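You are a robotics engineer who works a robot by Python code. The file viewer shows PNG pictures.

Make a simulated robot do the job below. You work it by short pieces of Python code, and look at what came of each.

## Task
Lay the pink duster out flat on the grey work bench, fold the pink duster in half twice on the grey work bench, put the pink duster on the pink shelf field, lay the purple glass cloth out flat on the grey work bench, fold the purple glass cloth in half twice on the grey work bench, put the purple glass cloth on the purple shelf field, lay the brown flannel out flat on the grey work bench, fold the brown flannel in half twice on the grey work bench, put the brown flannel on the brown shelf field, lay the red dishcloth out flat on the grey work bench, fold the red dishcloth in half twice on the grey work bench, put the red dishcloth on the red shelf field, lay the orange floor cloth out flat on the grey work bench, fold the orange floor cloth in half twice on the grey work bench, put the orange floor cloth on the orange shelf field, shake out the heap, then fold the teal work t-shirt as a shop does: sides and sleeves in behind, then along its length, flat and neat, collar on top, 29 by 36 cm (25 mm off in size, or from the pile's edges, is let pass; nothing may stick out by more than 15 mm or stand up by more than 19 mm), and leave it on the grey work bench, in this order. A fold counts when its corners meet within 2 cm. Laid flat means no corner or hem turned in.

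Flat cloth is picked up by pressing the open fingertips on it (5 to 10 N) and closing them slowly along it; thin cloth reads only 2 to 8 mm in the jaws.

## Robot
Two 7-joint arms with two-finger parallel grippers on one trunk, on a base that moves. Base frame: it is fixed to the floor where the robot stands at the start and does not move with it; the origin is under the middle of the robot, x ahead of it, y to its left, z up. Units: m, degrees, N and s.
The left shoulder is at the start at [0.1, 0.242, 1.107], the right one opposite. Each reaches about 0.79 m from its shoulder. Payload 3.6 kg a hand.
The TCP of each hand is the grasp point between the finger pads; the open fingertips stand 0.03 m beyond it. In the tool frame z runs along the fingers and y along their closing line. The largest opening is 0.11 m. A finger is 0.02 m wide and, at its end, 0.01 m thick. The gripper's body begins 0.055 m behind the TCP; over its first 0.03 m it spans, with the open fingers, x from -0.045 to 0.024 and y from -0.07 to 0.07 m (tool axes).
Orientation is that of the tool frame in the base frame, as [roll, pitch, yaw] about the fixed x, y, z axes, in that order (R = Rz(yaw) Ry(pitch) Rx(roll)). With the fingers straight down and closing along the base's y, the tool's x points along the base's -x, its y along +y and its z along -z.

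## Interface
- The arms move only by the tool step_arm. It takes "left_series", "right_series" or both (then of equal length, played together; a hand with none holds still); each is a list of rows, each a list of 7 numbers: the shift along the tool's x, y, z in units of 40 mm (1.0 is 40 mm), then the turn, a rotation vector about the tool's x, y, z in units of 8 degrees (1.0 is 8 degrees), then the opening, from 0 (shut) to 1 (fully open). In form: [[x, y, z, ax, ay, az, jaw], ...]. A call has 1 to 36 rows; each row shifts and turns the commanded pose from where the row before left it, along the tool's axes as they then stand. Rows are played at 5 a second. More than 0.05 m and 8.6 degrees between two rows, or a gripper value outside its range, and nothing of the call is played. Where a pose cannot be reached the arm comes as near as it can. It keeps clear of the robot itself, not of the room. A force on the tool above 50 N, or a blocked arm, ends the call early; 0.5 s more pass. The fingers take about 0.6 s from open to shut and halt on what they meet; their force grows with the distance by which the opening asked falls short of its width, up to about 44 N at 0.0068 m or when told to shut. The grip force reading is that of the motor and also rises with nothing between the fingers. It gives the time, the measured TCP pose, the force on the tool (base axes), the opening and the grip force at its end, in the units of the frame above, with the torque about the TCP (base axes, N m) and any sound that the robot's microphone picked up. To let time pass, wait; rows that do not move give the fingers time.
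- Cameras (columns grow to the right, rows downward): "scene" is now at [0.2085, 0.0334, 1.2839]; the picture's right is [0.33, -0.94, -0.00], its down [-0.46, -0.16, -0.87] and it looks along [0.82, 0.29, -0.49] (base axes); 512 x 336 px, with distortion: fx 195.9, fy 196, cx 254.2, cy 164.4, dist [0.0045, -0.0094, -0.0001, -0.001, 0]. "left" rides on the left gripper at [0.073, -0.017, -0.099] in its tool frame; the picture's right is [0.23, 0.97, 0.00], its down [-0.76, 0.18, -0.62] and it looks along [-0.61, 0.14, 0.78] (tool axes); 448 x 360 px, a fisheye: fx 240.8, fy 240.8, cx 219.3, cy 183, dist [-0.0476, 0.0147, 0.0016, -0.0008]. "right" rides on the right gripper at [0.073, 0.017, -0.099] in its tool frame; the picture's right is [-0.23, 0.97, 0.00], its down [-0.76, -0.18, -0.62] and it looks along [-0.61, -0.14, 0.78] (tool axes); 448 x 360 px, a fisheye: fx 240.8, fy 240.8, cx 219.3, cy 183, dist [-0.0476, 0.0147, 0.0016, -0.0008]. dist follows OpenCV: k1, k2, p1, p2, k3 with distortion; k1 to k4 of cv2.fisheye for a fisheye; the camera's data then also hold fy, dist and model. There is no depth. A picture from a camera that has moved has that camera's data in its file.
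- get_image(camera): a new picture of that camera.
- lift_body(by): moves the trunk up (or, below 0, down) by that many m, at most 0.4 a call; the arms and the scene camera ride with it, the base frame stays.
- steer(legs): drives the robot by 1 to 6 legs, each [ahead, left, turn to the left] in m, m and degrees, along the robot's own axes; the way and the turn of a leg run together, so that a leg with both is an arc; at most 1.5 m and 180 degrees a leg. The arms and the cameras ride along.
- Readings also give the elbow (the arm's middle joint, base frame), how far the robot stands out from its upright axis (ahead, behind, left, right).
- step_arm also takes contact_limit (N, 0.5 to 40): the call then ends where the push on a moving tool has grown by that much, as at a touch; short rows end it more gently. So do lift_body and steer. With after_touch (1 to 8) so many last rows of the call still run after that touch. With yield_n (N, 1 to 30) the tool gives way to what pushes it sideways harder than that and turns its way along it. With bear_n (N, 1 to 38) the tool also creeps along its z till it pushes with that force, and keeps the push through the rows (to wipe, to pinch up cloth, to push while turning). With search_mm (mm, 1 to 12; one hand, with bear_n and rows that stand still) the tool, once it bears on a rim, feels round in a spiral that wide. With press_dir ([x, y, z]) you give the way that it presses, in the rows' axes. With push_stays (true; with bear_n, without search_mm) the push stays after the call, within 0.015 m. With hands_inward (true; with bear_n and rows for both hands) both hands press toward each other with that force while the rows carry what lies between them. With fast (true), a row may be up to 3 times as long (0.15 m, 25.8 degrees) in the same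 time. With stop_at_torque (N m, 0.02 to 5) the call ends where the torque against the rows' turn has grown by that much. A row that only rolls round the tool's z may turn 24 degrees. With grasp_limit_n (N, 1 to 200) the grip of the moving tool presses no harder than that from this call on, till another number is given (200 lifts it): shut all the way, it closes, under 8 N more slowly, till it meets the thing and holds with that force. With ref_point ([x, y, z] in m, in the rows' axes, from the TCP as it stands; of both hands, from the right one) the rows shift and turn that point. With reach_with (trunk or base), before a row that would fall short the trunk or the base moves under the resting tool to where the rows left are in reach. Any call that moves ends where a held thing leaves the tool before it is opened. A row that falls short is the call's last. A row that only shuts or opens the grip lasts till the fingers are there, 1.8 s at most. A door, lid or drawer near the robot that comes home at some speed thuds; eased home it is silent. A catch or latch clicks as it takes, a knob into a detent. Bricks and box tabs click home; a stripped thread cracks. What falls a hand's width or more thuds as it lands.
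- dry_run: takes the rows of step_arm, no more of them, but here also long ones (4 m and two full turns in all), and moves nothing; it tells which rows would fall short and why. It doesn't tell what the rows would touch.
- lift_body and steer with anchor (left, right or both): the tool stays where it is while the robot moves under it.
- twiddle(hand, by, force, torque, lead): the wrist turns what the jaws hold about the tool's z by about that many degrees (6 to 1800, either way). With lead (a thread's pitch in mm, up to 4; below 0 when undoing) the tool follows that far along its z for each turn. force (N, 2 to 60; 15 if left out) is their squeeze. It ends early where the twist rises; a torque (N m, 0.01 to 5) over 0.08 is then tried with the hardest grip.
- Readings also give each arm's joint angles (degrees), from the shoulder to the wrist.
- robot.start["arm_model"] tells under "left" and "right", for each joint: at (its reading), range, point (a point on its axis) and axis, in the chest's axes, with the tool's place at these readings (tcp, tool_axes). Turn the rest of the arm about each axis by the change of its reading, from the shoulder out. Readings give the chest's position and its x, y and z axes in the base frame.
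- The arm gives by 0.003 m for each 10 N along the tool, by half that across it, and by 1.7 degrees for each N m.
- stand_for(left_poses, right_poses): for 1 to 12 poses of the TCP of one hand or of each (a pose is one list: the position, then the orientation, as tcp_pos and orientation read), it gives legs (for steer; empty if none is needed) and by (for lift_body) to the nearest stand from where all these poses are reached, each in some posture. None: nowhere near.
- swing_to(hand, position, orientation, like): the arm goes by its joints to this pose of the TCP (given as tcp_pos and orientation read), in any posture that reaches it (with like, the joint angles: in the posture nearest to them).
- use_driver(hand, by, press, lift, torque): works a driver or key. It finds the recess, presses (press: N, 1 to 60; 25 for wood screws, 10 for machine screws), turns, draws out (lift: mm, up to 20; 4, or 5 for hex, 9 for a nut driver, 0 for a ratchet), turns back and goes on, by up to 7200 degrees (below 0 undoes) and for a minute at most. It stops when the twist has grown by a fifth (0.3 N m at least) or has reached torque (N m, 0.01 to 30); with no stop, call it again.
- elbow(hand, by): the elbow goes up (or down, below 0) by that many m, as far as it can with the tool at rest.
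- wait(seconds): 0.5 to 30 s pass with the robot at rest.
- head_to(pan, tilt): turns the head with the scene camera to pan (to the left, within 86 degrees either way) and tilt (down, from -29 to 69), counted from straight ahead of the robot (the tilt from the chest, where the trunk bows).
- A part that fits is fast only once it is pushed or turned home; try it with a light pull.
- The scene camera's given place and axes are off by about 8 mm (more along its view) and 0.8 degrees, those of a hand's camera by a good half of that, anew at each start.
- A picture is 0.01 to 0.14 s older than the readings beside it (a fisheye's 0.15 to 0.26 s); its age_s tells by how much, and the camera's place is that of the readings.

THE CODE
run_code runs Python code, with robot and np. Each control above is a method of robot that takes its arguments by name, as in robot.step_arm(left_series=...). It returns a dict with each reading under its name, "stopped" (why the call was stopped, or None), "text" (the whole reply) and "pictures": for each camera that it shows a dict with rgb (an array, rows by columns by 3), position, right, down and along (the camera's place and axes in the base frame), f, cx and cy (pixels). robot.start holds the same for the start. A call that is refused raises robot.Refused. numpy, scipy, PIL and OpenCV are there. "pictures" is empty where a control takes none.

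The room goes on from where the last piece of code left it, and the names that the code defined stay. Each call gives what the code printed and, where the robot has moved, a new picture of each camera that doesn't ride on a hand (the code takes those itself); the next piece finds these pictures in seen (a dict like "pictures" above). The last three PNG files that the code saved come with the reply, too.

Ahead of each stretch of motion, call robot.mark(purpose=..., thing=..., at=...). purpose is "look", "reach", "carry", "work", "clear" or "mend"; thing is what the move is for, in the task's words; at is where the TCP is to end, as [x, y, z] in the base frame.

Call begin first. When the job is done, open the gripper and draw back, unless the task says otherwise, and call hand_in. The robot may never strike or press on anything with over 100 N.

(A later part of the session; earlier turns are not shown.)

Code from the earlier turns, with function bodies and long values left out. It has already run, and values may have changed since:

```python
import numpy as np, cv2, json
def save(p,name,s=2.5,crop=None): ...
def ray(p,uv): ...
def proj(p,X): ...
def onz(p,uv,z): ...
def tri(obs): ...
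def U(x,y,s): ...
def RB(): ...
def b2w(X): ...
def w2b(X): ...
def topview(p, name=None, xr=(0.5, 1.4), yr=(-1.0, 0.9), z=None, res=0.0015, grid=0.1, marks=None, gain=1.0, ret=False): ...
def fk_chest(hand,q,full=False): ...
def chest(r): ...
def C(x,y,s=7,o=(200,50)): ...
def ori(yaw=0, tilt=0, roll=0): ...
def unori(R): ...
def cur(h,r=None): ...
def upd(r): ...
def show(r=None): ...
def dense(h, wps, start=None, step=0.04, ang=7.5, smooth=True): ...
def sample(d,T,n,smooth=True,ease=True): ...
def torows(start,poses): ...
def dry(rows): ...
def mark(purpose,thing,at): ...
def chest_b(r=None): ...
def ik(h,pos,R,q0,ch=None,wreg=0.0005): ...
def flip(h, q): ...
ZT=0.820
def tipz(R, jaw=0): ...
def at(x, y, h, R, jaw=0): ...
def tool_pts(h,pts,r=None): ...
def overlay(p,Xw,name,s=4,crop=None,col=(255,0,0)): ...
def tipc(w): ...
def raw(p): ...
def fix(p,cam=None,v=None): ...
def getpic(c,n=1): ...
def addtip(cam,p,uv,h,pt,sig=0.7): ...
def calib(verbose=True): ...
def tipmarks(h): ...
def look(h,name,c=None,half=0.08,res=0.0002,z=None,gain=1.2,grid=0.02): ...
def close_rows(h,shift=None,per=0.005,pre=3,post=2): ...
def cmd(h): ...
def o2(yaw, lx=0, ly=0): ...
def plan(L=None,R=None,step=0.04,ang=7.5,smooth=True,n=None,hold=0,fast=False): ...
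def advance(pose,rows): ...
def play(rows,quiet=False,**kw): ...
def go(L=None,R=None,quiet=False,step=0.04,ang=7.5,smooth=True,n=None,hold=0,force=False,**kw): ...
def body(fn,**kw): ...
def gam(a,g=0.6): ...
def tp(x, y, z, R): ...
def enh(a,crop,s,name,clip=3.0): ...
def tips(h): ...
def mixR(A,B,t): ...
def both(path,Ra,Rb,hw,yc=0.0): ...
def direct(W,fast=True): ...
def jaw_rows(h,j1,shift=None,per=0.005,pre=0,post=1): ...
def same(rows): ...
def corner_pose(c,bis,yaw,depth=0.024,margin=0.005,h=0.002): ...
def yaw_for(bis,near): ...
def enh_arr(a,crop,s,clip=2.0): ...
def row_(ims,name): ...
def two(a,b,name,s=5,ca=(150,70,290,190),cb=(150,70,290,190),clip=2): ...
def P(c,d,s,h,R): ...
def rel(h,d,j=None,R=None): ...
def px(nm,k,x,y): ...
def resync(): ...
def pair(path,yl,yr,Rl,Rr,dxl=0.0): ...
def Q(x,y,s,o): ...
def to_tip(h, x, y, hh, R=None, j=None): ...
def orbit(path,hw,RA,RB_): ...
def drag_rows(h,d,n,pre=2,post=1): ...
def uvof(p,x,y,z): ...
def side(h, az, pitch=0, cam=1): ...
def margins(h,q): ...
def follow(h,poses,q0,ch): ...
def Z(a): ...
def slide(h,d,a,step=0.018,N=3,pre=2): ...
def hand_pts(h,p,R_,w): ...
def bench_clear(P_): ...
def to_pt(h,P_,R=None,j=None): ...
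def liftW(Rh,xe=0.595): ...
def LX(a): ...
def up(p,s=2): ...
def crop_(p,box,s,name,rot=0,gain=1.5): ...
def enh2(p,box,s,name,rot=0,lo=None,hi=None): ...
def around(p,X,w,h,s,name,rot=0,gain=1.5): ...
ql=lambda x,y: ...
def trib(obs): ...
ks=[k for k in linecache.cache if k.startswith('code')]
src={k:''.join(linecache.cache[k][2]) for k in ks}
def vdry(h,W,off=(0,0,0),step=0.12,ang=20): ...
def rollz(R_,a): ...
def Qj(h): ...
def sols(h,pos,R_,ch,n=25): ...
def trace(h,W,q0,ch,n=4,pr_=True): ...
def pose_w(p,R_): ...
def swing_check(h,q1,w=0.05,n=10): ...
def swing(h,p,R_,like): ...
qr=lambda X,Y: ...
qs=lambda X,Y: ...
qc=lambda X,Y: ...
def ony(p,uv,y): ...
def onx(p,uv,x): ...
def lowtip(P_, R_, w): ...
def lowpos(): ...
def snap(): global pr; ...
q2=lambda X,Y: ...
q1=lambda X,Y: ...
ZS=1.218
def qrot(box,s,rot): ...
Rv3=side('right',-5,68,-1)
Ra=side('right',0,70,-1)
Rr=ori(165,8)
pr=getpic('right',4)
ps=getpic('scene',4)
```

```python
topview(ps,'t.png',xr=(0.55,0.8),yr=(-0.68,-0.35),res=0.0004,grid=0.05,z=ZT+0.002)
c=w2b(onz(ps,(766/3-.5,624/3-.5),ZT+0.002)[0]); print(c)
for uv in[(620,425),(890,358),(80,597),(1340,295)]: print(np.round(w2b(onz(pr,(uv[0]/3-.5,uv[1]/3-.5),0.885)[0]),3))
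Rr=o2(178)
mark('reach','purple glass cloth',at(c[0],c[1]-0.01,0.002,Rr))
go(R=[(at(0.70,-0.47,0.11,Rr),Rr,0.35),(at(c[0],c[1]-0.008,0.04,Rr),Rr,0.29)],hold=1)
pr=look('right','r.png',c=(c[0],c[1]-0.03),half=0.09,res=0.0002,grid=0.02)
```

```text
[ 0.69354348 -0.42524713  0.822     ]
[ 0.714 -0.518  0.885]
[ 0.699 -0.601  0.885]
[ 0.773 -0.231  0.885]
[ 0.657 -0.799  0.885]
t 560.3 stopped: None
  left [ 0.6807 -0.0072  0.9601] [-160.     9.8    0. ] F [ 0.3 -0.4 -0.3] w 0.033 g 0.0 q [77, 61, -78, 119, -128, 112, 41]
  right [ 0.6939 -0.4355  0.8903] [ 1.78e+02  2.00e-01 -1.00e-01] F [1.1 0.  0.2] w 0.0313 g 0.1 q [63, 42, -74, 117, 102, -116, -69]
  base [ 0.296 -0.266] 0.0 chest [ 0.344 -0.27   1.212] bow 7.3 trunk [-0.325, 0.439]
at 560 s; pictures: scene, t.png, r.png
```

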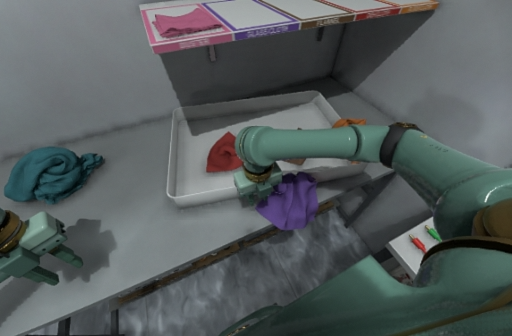

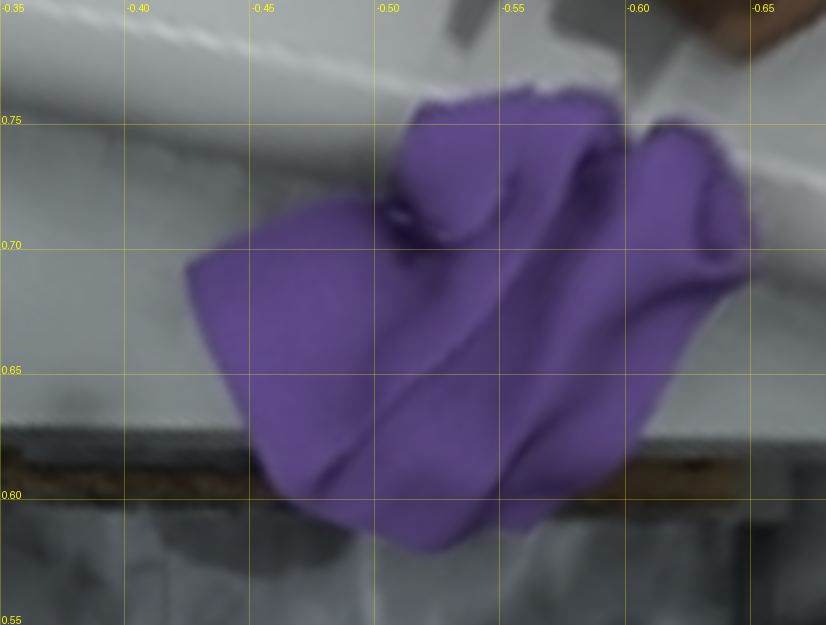

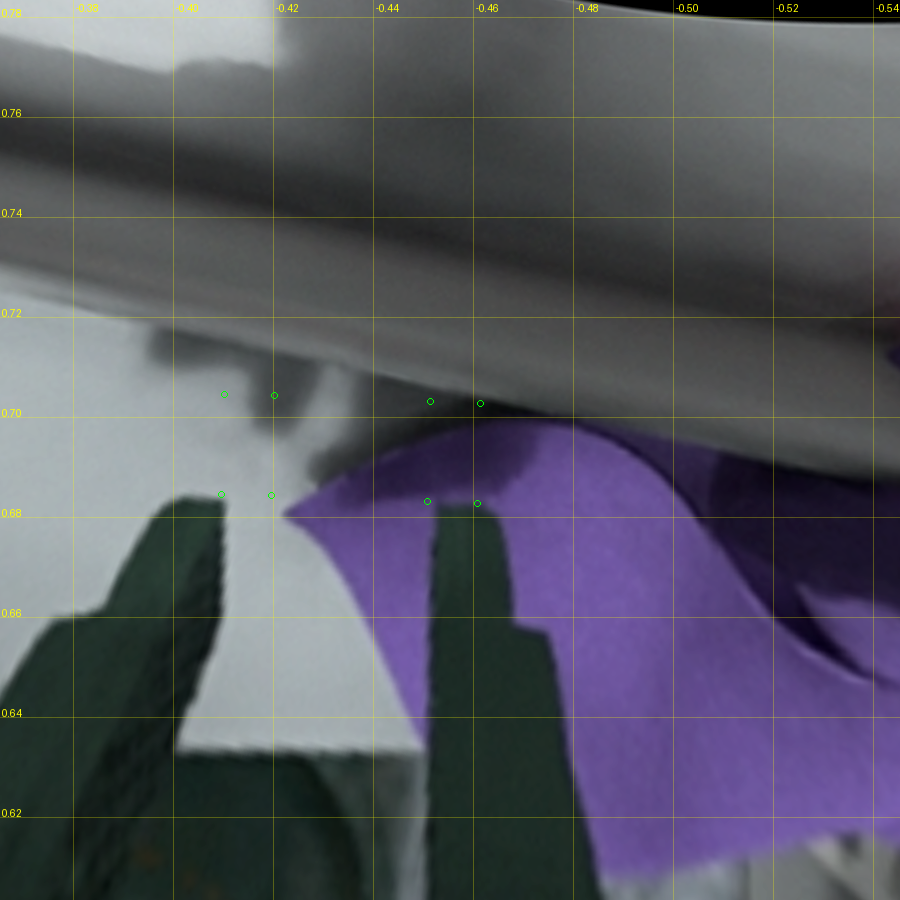

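```python
def pinch(h,N=6,per=0.005,**kw):
    return play({h:close_rows(h,per=per)},bear_n=N,**kw)
c=np.array([0.6875,-0.422]); b=np.radians(-106)
m,Rr,j=corner_pose(c,(np.cos(b),np.sin(b)),164,depth=0.024,margin=0.007)
go(R=[to_tip('right',m[0],m[1],0.02,Rr,j),to_tip('right',m[0],m[1],0.003,Rr,j)],step=0.02,quiet=True)
pr0=getpic('right',2)
pinch('right')
pr=getpic('right',2); row_([crop_(pr0,(150,70,310,220),4,None,0,1.5),crop_(pr,(150,70,310,220),4,None,0,1.5)],'r.png')
```

```text
t 564.9 stopped: None
  left [ 0.6804 -0.0069  0.9601] [-160.     9.8    0. ] F [ 1.2  0.7 -0.3] w 0.033 g 0.0 q [77, 61, -78, 119, -128, 112, 41]
  right [ 0.6841 -0.43    0.8515] [ 1.642e+02  2.000e-01 -1.000e-01] F [-0.3  2.   4.7] w 0.002 g 44.2 q [58, 40, -76, 115, 94, -110, -58]
  base [ 0.296 -0.266] 0.0 chest [ 0.344 -0.269  1.211] bow 7.3 trunk [-0.325, 0.439]
at 565 s; pictures: scene, r.png
```

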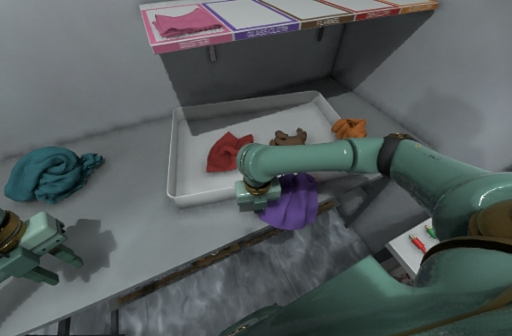

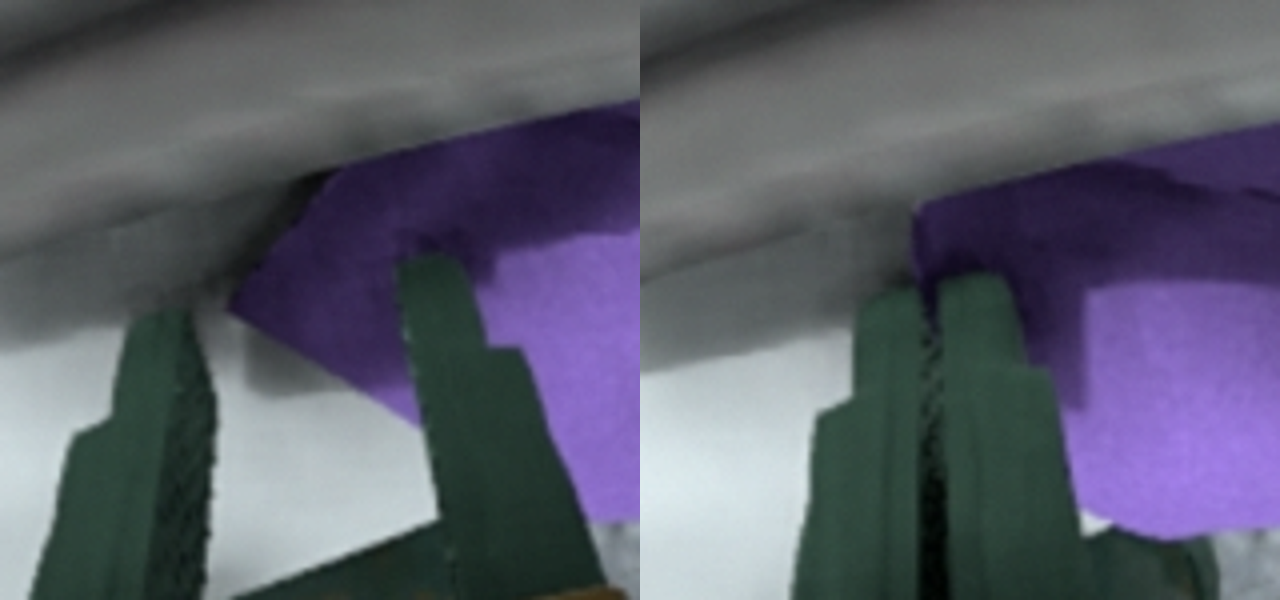

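```python
Rr=cmd('right')[1]; RL=ori(262,40)
mark('carry','purple glass cloth',at(0.73,-0.55,0.36,Rr))
go(R=[rel('right',[0,-0.005,0.03]),(at(0.70,-0.49,0.14,Rr),Rr,0)],L=[(np.array([0.69,-0.10,0.98]),ori(230,25),0.3),(np.array([0.70,-0.22,1.0]),RL,0.3)],quiet=True)
r=go(R=[(at(0.725,-0.54,0.21,Rr),Rr,0),(at(0.735,-0.55,0.37,Rr),Rr,0)],step=0.03,contact_limit=4,smooth=False)
ps=getpic('scene',3); pl=getpic('left',3)
row_([crop_(ps,(200,60,380,260),4,None,0,1.3),crop_(pl,(100,60,340,260),4,None,180,1.5)],'two.png')
```

```text
t 577.2 stopped: stopped in row 8 (right hand): the force on the tool changed by as much as was asked; the commanded pose now lies on the row's line, as far along as the tool got
  left [ 0.6981 -0.2196  1.0015] [-98.3  39.9   0. ] F [-0.4  0.2 -0.3] w 0.033 g 0.1 q [57, 36, -53, 117, -122, 93, 121]
  right [ 0.7328 -0.5472  1.1869] [ 1.642e+02 -1.000e-01  2.000e-01] F [-0.9  0.2 -0.3] w 0.0019 g 43.5 q [116, 55, -84, 106, 160, -138, -57]
  base [ 0.296 -0.266] 0.0 chest [ 0.344 -0.27   1.213] bow 7.2 trunk [-0.327, 0.436]
at 578 s; pictures: scene, two.png
```

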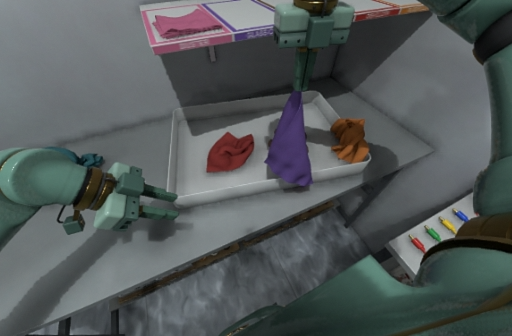

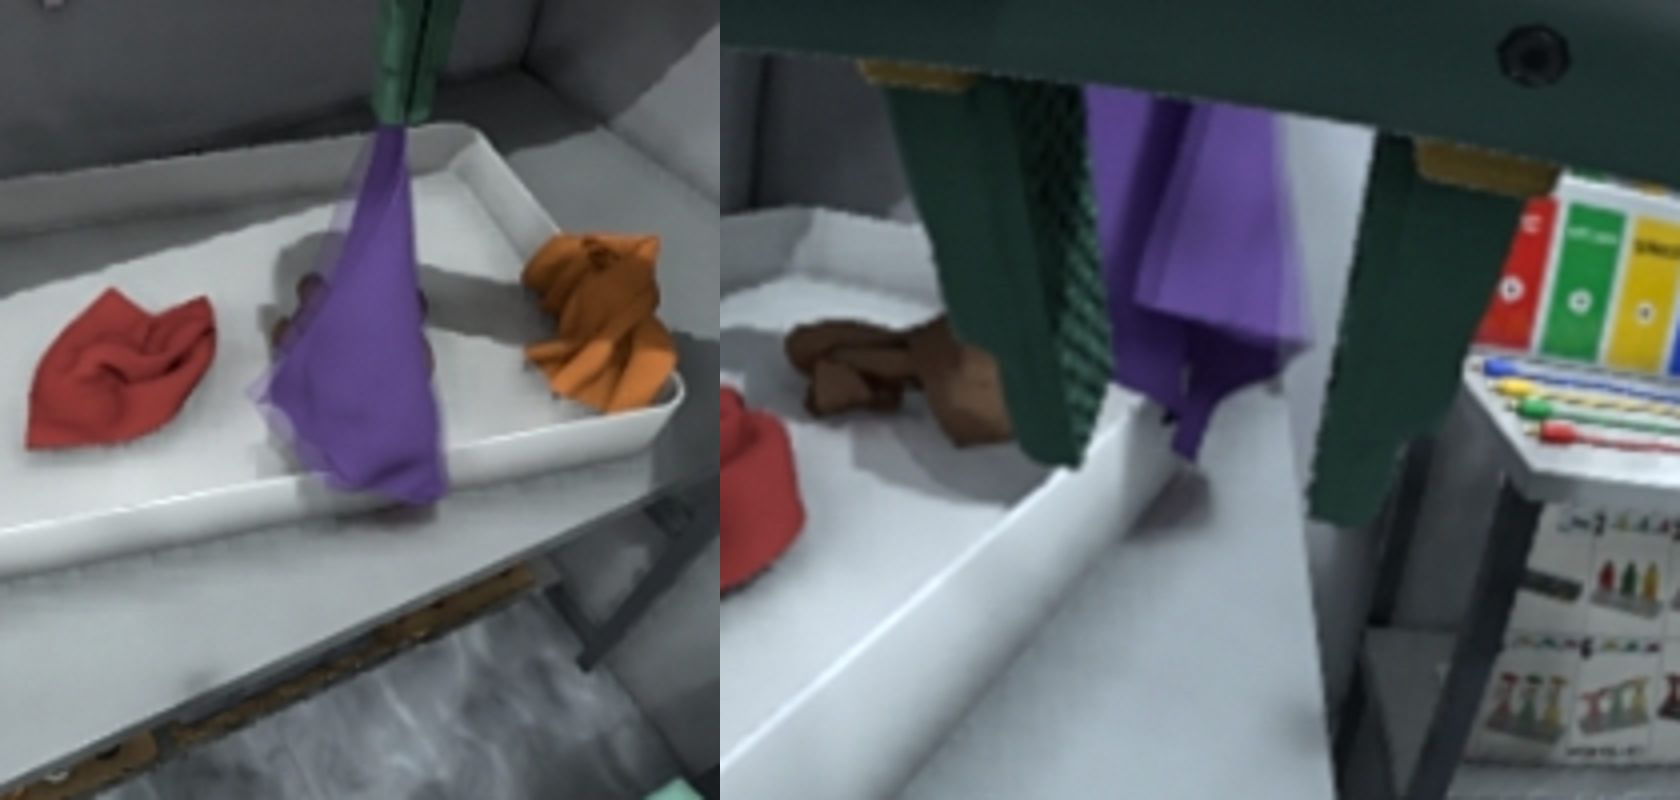

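```python
ps=getpic('scene',3); pl=getpic('left',3); pr=getpic('right',3)
row_([crop_(ps,(240,80,340,210),6,None,0,1.5),crop_(pl,(130,110,260,240),6,None,180,1.7)],'two.png')
up(pr,2).save('r.png'); show()
```

```text
t 577.2 stopped: stopped in row 8 (right hand): the force on the tool changed by as much as was asked; the commanded pose now lies on the row's line, as far along as the tool got
  left [ 0.6981 -0.2196  1.0015] [-98.3  39.9   0. ] F [-0.4  0.2 -0.3] w 0.033 g 0.1 q [57, 36, -53, 117, -122, 93, 121]
  right [ 0.7328 -0.5472  1.1869] [ 1.642e+02 -1.000e-01  2.000e-01] F [-0.9  0.2 -0.3] w 0.0019 g 43.5 q [116, 55, -84, 106, 160, -138, -57]
  base [ 0.296 -0.266] 0.0 chest [ 0.344 -0.27   1.213] bow 7.2 trunk [-0.327, 0.436]
at 583 s; pictures: two.png, r.png
```

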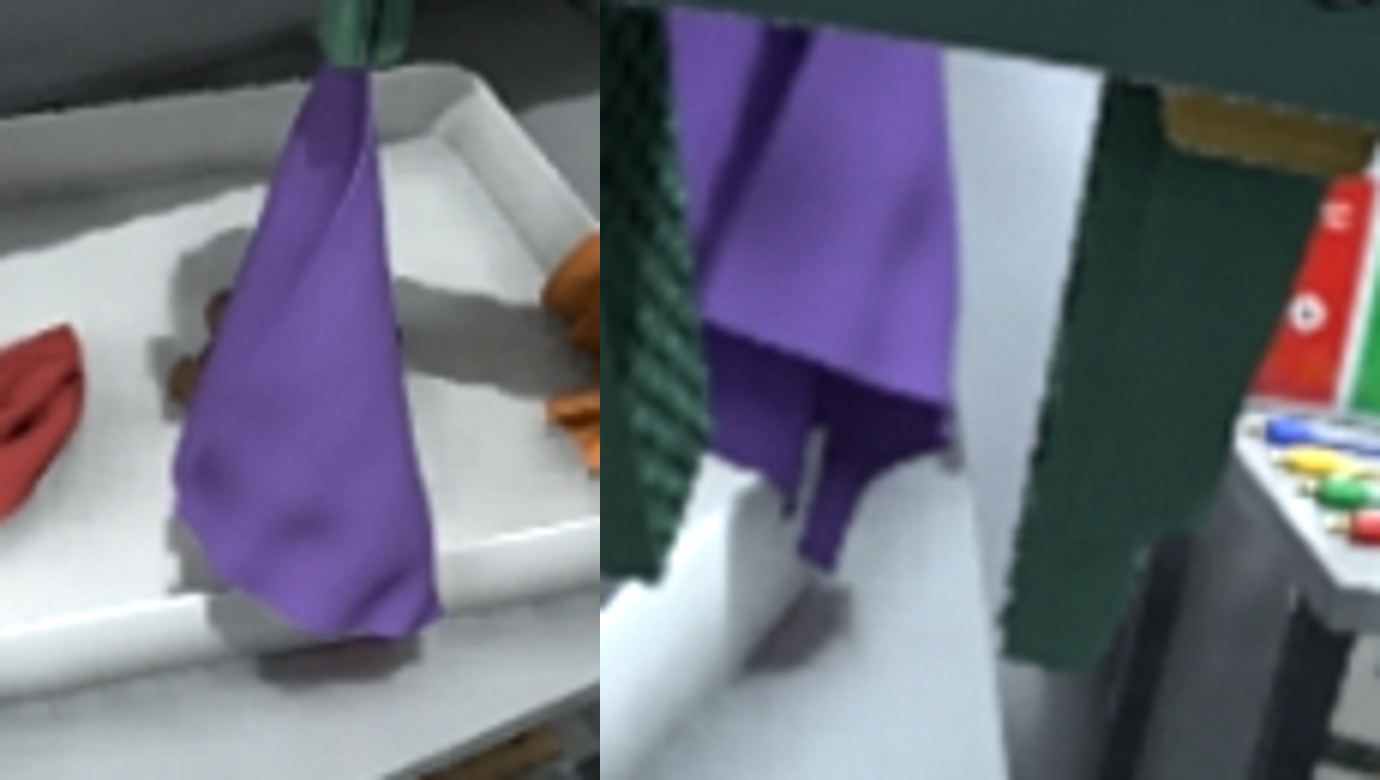

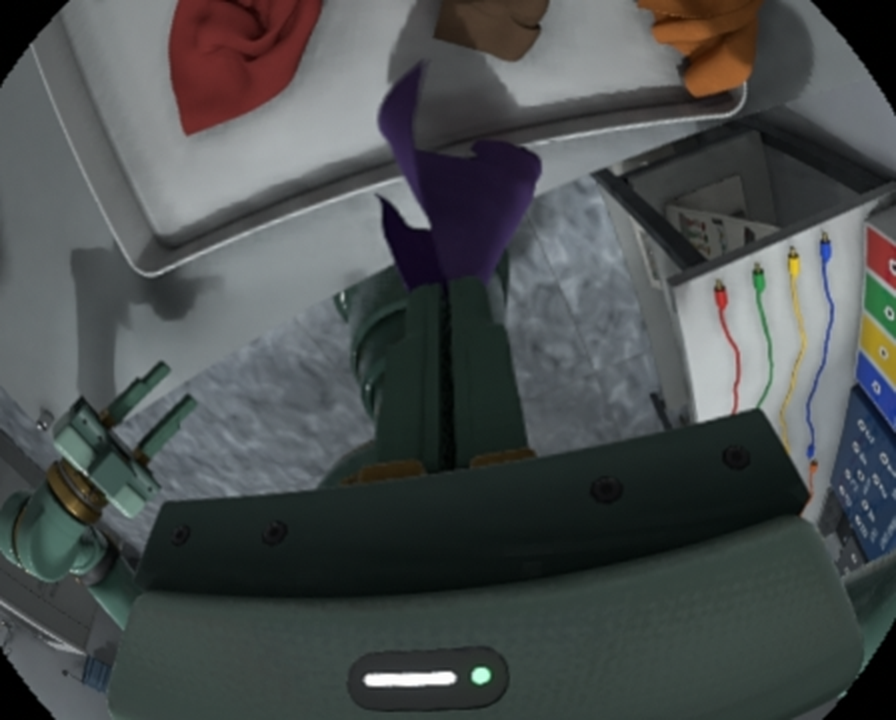

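```python
r=body('lift_body',by=0.09,contact_limit=4); show()
body('wait',seconds=1.0)
ps=getpic('scene',2); pl=getpic('left',2); pr=getpic('right',2)
row_([crop_(ps,(240,80,340,230),5,None,0,1.5),crop_(pl,(130,110,260,260),5,None,180,1.7)],'two.png')
up(pr,2).save('r.png'); show()
```

```text
t 590.5 stopped: None
  left [ 0.6994 -0.2184  1.0906] [-98.3  39.9   0. ] F [-0.5 -0.5 -1.1] w 0.033 g 0.2 q [57, 36, -56, 111, -118, 90, 118]
  right [ 0.7326 -0.5474  1.2732] [ 1.642e+02 -1.000e-01  2.000e-01] F [-0.4  0.   0.6] w 0.0019 g 44.0 q [115, 53, -88, 102, 156, -134, -64]
  base [ 0.296 -0.266] 0.0 chest [ 0.321 -0.27   1.303] bow 3.7 trunk [-0.417, 0.346]
t 591.6 stopped: None
  left [ 0.6991 -0.2183  1.0909] [-98.3  39.9   0. ] F [-0.6  0.7 -0.2] w 0.033 g 0.1 q [57, 36, -56, 111, -118, 90, 119]
  right [ 0.7323 -0.5472  1.2735] [ 1.642e+02 -1.000e-01  2.000e-01] F [ 0.5 -0.5  0.3] w 0.0019 g 43.7 q [115, 53, -88, 102, 156, -134, -64]
  base [ 0.296 -0.266] 0.0 chest [ 0.321 -0.269  1.303] bow 3.7 trunk [-0.417, 0.346]
at 593 s; pictures: scene, two.png, r.png
```

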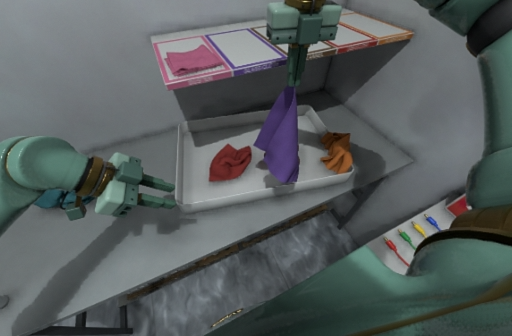

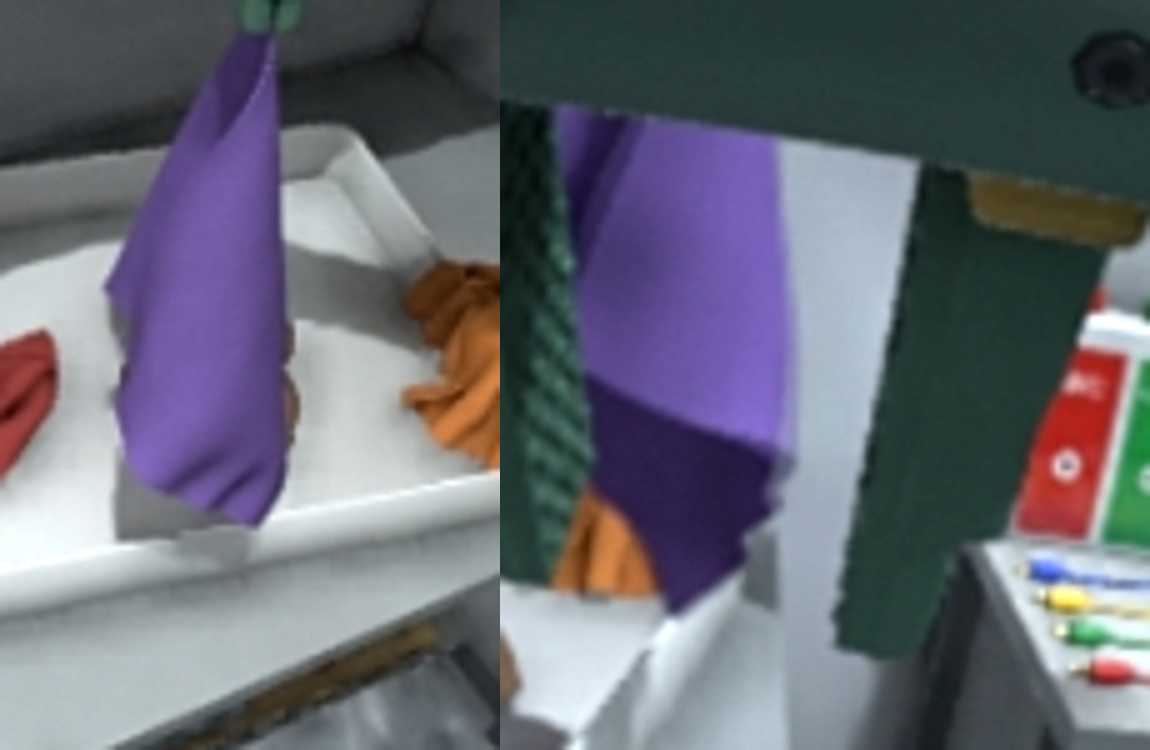

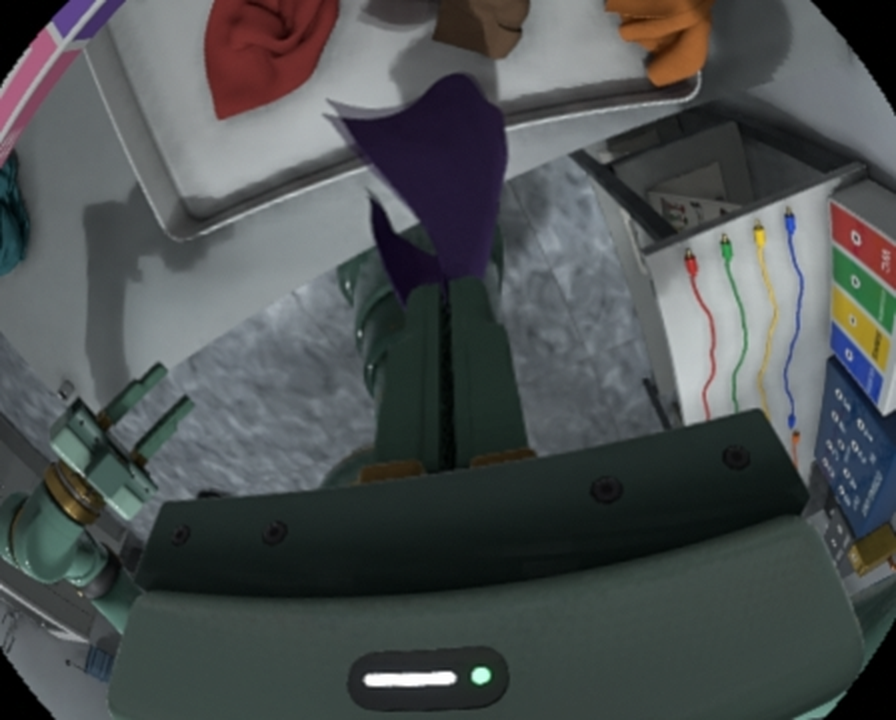

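```python
Rr=o2(232,8,8); RL=ori(268,58)
W=dict(R=[(tp(0.73,-0.53,1.265,o2(185,4,4)),o2(185,4,4),0),(tp(0.73,-0.48,1.275,Rr),Rr,0)],L=[(np.array([0.70,-0.225,1.07]),ori(265,48),0.4),(tp(0.69,-0.27,1.04,RL),RL,0.45)])
mark('reach','purple glass cloth',[0.69,-0.40,1.04])
go(**W,step=0.02,ang=4,hold=8)
ps=getpic('scene',1); pl=getpic('left',1); pr=getpic('right',1)
row_([crop_(ps,(200,50,320,220),5,None,0,1.5),crop_(pl,(110,60,330,260),4,None,180,1.7)],'two.png')
up(pr,2).save('r.png')
```

```text
t 598.1 stopped: None
  left [ 0.6896 -0.2464  1.0559] [-91.9  58.1   0.1] F [0.1 0.2 0.2] w 0.0501 g 0.0 q [38, 34, -48, 111, -113, 72, 118]
  right [ 0.7273 -0.484   1.3044] [-128.2  -11.     1.2] F [-0.8 -0.1 -0.2] w 0.0019 g 44.0 q [103, 48, -66, 106, 154, -136, -118]
  base [ 0.296 -0.266] 0.0 chest [ 0.321 -0.269  1.303] bow 3.7 trunk [-0.417, 0.346]
at 599 s; pictures: scene, two.png, r.png
```

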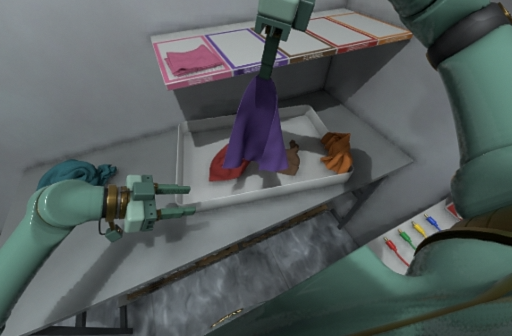

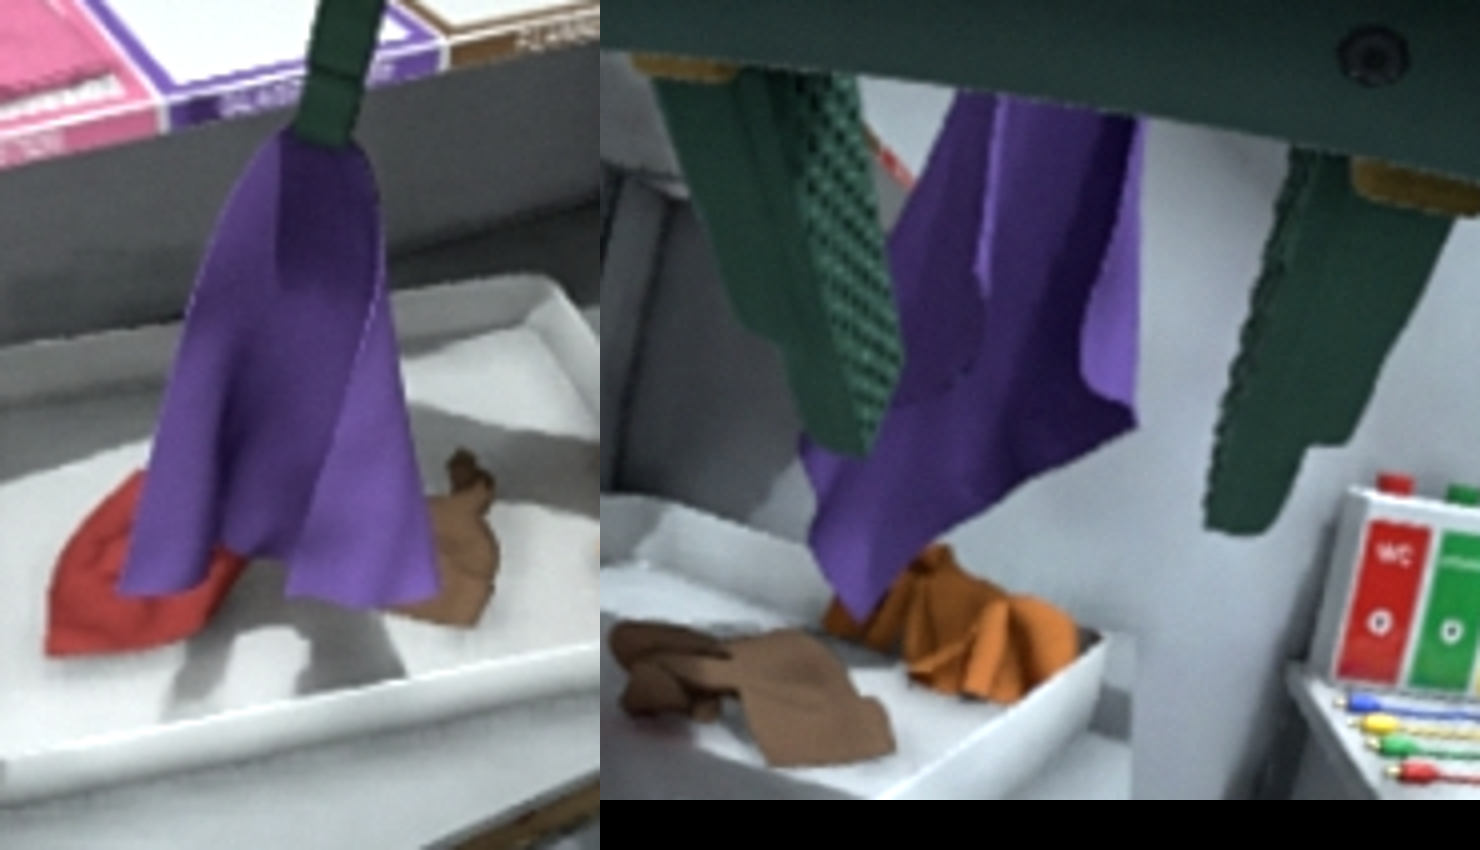

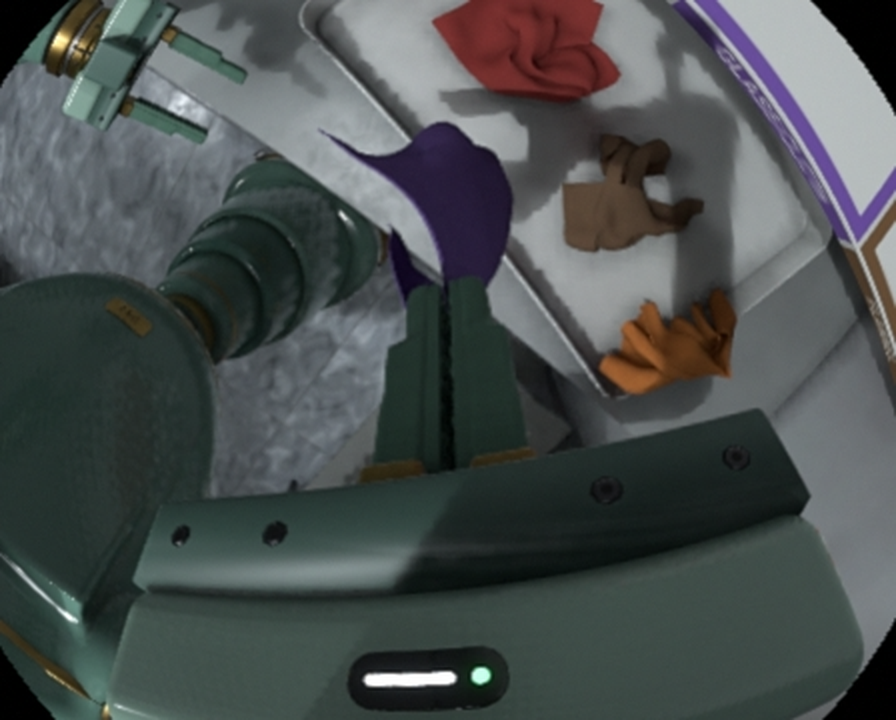

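```python
body('wait',seconds=1.0)
ps=getpic('scene',1); pl=getpic('left',1); pr=getpic('right',1)
row_([crop_(ps,(200,110,300,190),6,None,0,1.5),crop_(pl,(190,140,280,220),6,None,180,1.7),crop_(pr,(140,40,220,120),6,None,0,1.7)],'two.png')
c_=chest_b(); c2=(c_[0]+np.array([0.02,0.2,-0.09]),chest_b()[1])
for yaw in(255,270):
    W=[]
    for x,h,lx in[(0.70,0.3,0),(0.605,0.28,0),(0.605,0.2,0),(0.66,0.165,-10),(0.75,0.09,-20),(0.84,0.035,-25),(0.905,0.012,-25)]:
        R_=LX(lx)@o2(yaw,0,15); W.append((tp(x,-0.09,ZT+h,R_),R_))
    print(yaw); trace('right',W,Qj('right'),c2)
print(src[[k for k in ks if '0.905' in src[k] and 'pair(' in src[k]][-1]])
```

```text
255
   [  90   22  -62  109  140 -126 -123] e 0.000 elbow [ 0.66 -0.4   1.2 ]
   [  90   23  -65  129  139 -119 -109] e 0.000 elbow [ 0.66 -0.41  1.2 ]
   [  76   24  -69  132  123 -119 -111] e 0.000 elbow [ 0.64 -0.42  1.13]
   [  69   24  -66  114  126 -120 -128] e 0.000 elbow [ 0.63 -0.41  1.1 ]
   [  64   14  -62   79  125 -124 -151] e 0.000 elbow [ 0.63 -0.36  1.07]
   [  61   -7  -29   37   96 -136 -170] e 0.026 elbow [ 0.63 -0.26  1.07]
   [  63   -4  -37   37   93 -124 -170] e 0.084 elbow [ 0.64 -0.27  1.07]
270
   [  87   21  -60  109  141 -130 -135] e 0.000 elbow [ 0.66 -0.4   1.19]
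   [  87   22  -62  129  140 -123 -121] e 0.000 elbow [ 0.66 -0.4   1.19]
   [  73   23  -66  132  125 -124 -124] e 0.000 elbow [ 0.64 -0.41  1.12]
   [  66   22  -62  114  127 -125 -140] e 0.000 elbow [ 0.63 -0.41  1.08]
   [  61   13  -57   79  125 -129 -163] e 0.000 elbow [ 0.63 -0.36  1.06]
   [  55  -13  -10   45   93 -156 -170] e 0.047 elbow [ 0.61 -0.24  1.05]
   [  56   -7  -22   44   98 -150 -170] e 0.112 elbow [ 0.62 -0.26  1.05]
Traceback (most recent call last):
  File "code230", line 10, in <module>
    print(src[[k for k in ks if '0.905' in src[k] and 'pair(' in src[k]][-1]])
              ~~~~~~~~~~~~~~~~~~~~~~~~~~~~~~~~~~~~~~~~~~~~~~~~~~~~~~~~~~^^^^
IndexError: list index out of range
at 600 s; pictures: scene, two.png
```

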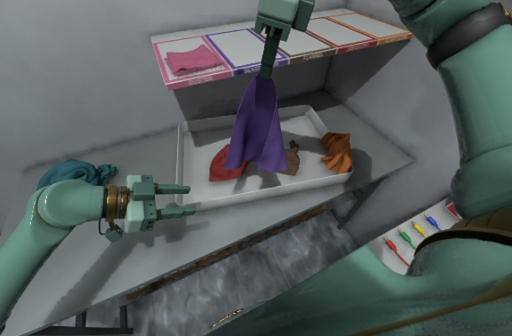

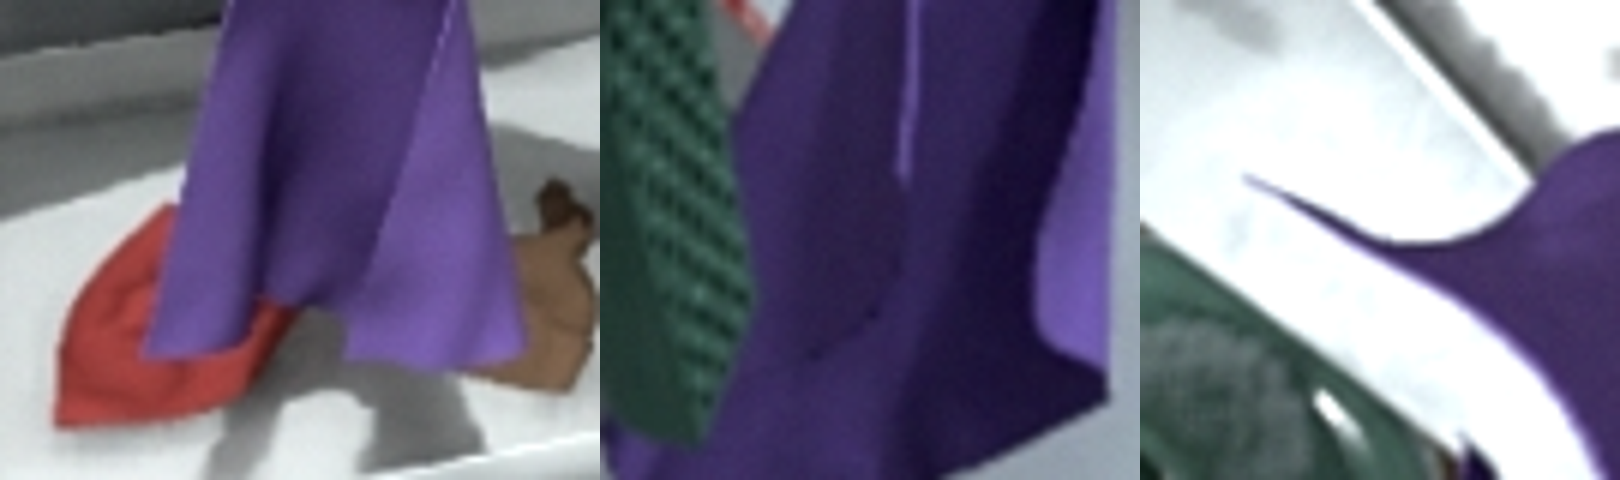

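```python
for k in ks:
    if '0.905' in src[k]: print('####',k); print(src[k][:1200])
a=qrot((200,110,300,190),6,0); b=qrot((190,140,280,220),6,180); c=qrot((140,40,220,120),6,0)
K2,e=trib([(ps,a(143,357)),(pl,b(303,182)),(pr,c(103,176))]); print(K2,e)
print(trib([(ps,a(143,357)),(pl,b(303,182))]),trib([(pr,c(103,176)),(pl,b(303,182))]))
print('hem2',trib([(ps,a(215,357)),(pr,c(215,238))]))
print(tips('right'),np.linalg.norm(tips('right')-K2))
```

```text
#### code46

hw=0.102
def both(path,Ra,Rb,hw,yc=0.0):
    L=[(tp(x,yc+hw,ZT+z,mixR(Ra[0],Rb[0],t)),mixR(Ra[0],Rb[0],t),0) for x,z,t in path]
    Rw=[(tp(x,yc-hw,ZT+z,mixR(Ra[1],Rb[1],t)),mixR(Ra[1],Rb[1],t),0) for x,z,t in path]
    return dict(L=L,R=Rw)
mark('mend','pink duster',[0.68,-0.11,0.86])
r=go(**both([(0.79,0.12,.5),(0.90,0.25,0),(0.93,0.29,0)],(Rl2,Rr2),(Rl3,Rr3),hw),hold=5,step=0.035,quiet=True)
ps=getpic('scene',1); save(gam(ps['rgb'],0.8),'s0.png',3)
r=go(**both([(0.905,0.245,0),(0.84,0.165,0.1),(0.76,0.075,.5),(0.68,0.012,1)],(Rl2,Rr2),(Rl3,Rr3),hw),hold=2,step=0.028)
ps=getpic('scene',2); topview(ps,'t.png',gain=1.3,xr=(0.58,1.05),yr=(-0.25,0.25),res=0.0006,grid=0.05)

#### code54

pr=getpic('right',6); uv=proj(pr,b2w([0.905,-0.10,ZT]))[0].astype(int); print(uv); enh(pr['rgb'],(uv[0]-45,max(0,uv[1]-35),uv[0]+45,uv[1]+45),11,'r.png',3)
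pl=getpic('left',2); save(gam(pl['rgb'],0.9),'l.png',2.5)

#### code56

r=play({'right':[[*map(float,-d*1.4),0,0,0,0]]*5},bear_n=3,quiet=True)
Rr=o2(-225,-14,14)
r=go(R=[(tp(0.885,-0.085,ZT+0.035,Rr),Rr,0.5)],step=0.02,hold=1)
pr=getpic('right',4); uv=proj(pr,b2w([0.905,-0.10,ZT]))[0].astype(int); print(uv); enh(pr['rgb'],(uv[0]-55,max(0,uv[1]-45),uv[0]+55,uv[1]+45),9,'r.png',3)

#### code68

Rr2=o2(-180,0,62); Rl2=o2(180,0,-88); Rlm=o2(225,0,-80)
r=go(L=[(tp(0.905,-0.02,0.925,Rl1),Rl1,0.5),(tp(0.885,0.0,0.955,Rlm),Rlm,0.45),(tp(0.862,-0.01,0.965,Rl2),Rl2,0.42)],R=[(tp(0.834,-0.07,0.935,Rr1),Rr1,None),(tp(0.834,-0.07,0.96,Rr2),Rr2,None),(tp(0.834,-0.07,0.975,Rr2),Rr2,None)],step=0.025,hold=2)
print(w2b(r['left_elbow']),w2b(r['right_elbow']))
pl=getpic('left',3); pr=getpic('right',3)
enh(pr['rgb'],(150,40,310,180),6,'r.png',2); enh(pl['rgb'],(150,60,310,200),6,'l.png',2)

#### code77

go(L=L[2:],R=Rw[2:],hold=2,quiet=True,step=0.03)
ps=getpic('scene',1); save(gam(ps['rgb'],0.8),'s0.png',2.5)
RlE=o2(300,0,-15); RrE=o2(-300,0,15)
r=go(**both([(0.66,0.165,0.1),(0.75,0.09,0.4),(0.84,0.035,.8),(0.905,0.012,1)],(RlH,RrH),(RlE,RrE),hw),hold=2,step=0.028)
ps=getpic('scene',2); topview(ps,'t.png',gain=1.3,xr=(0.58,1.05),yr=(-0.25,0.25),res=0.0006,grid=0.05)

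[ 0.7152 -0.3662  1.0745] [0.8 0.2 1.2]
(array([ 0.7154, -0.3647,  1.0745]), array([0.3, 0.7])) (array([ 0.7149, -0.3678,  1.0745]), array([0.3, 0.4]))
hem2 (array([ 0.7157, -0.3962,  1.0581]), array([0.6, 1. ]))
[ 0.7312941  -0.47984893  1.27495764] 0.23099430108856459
at 600 s; pictures: none, as the robot has not moved
```

```python
RL=ori(270,76); G=np.array([0.7155,-0.387,1.072])
mark('reach','purple glass cloth',tp(*G,RL))
go(L=[to_pt('left',G+[0,0.06,0.004],RL,0.42),to_pt('left',G,RL,0.40)],step=0.022,hold=1,quiet=True)
pl0=getpic('left',1)
play({'left':[[0,0,0,0,0,0,0.25],[0,0,0,0,0,0,0.1],[0,0,0,0,0,0,0],[0,0,0,0,0,0,0]]})
pl=getpic('left',1); ps=getpic('scene',1)
row_([crop_(pl0,(170,90,290,230),4,None,180,1.7),crop_(pl,(170,90,290,230),4,None,180,1.7),crop_(ps,(180,120,280,200),6,None,0,1.5)],'two.png')
```

```text
t 603.4 stopped: None
  left [ 0.7157 -0.3566  1.0781] [-90.5  76.3   0.3] F [-0.8  0.9 -0.3] w 0.0021 g 44.1 q [36, 15, -46, 98, -108, 60, 112]
  right [ 0.7273 -0.4841  1.3044] [-128.2  -11.     1.2] F [ 0.1 -0.8 -0.1] w 0.0013 g 43.9 q [103, 48, -66, 106, 154, -136, -118]
  base [ 0.296 -0.266] 0.0 chest [ 0.321 -0.27   1.303] bow 3.7 trunk [-0.417, 0.346]
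at 604 s; pictures: scene, two.png
```

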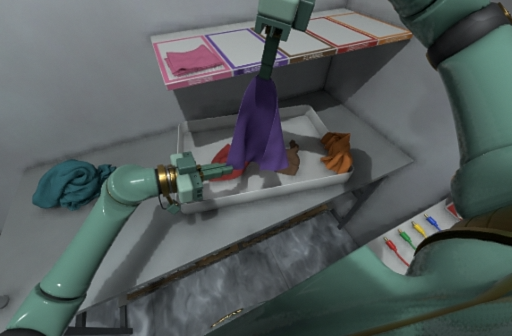

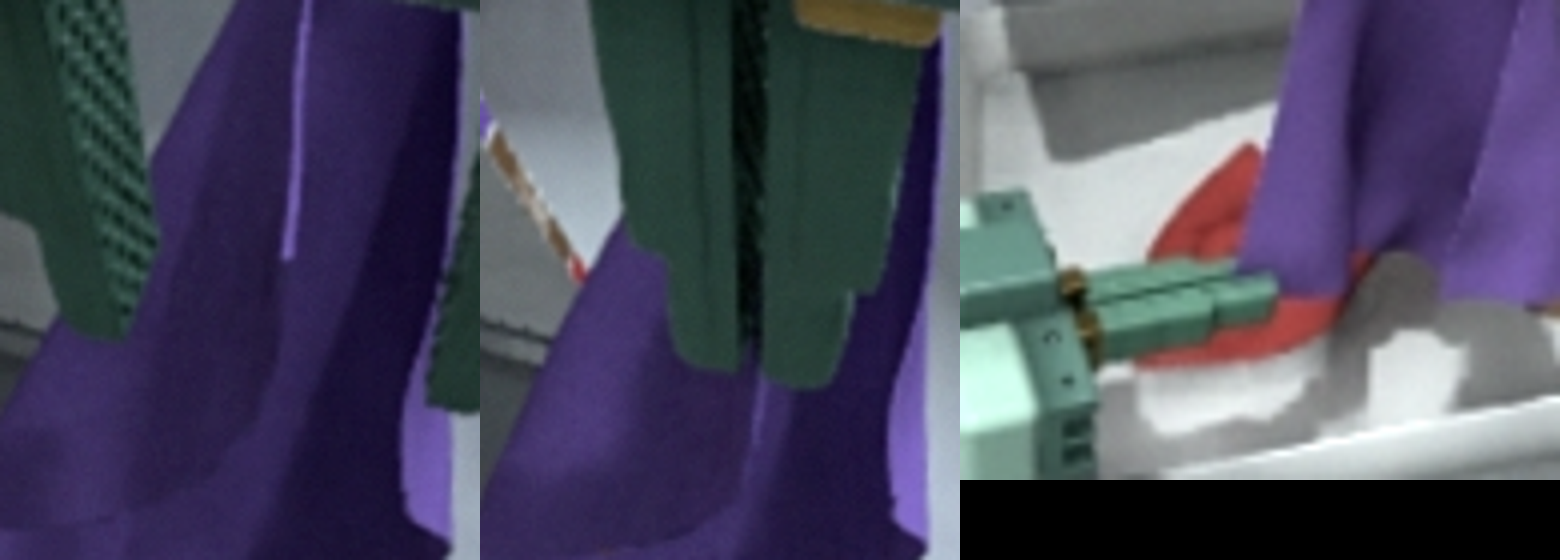

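```python
RlH=o2(270,0,-20); RrH=o2(256,0,15)
def sep(): return np.linalg.norm(tips('left')-tips('right'))
print(sep())
C0=(tips('left')+tips('right'))/2
Lw=[];Rw=[]
for t in(0.33,0.66,1.0):
    a=np.radians(65*(1-t)); c=C0*(1-t)+np.array([0.71,-0.375,1.185])*t; d=np.array([0,np.cos(a),-np.sin(a)])*0.108
    Rl_=mixR(cmd('left')[1],RlH,t); Rr_=mixR(cmd('right')[1],RrH,t)
    Lw.append((tp(*(c+d),Rl_),Rl_,0)); Rw.append((tp(*(c-d),Rr_),Rr_,0))
mark('carry','purple glass cloth',[0.9,-0.09,0.86])
go(L=Lw,R=Rw,step=0.03,hold=2)
ps=getpic('scene',1); crop_(ps,(130,40,330,220),5,'s.png',0,1.4)
```

```text
0.22524989063748346
t 606.3 stopped: None
  left [ 0.7092 -0.2572  1.2138] [-90.   19.9   0.1] F [-0.3  0.8  0.6] w 0.0021 g 44.2 q [89, 23, -67, 105, -123, 112, 135]
  right [ 0.7098 -0.4912  1.2159] [-104.6  -14.5   -3.9] F [-0.6 -0.7  0. ] w 0.0013 g 44.1 q [79, 52, -52, 112, 148, -132, -146]
  base [ 0.296 -0.266] 0.0 chest [ 0.321 -0.269  1.303] bow 3.7 trunk [-0.417, 0.346]
at 607 s; pictures: scene, s.png
```

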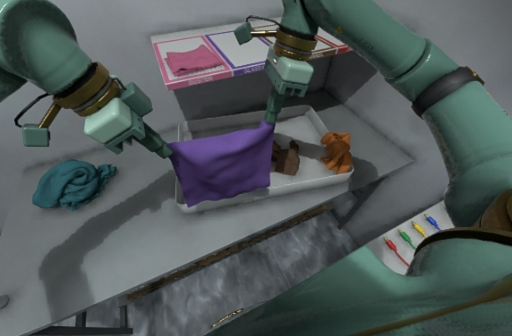

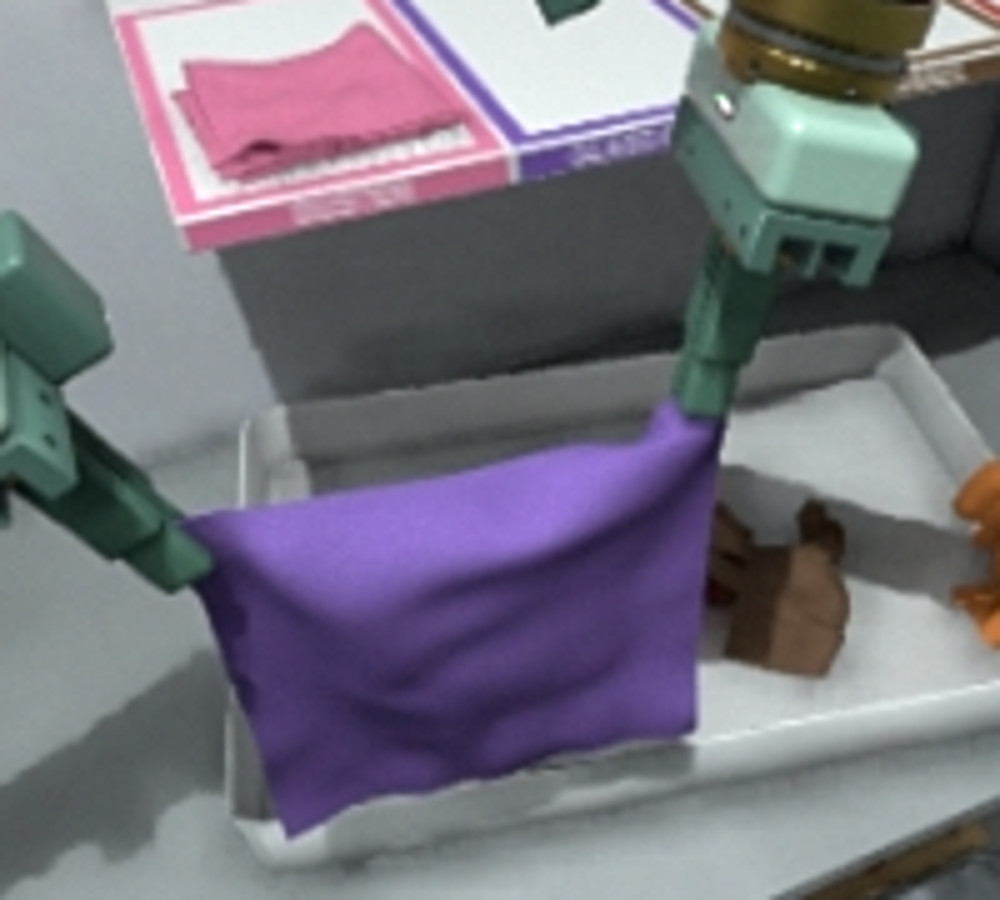

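```python
body('steer',legs=[[0,0.235,0]]); body('head_to',pan=5,tilt=45)
hw=0.113; YC=0.02
go(**both([(0.66,0.385,0),(0.603,0.385,0)],(RlH,RrH),(RlH,RrH),hw,YC),step=0.03,hold=1,quiet=True)
body('lift_body',by=-0.18); show()
RlE=o2(295,0,-10); RrE=o2(238,0,8)
Wd=both([(0.66,0.165,0.1),(0.75,0.09,0.4),(0.84,0.035,.8),(0.90,0.012,1)],(RlH,RrH),(RlE,RrE),hw,YC)
print(dry(plan(**Wd,step=0.028)))
ps=getpic('scene',1); up(ps,2).save('s.png')
```

```text
t 617.5 stopped: None
  left [0.6027 0.1431 1.0808] [-90.   20.1   0. ] F [-1.  -0.5 -0.5] w 0.002 g 44.3 q [89, 59, -46, 143, -103, 116, 139]
  right [ 0.6029 -0.0973  1.0799] [-104.3  -14.7   -3.6] F [-0.2  0.1  0.8] w 0.0013 g 44.0 q [100, 30, -61, 136, 145, -118, -108]
  base [ 0.299 -0.031] 0.0 chest [ 0.364 -0.034  1.15 ] bow 10.5 trunk [-0.263, 0.5]
every row is in reach
at 618 s; pictures: scene, s.png
```

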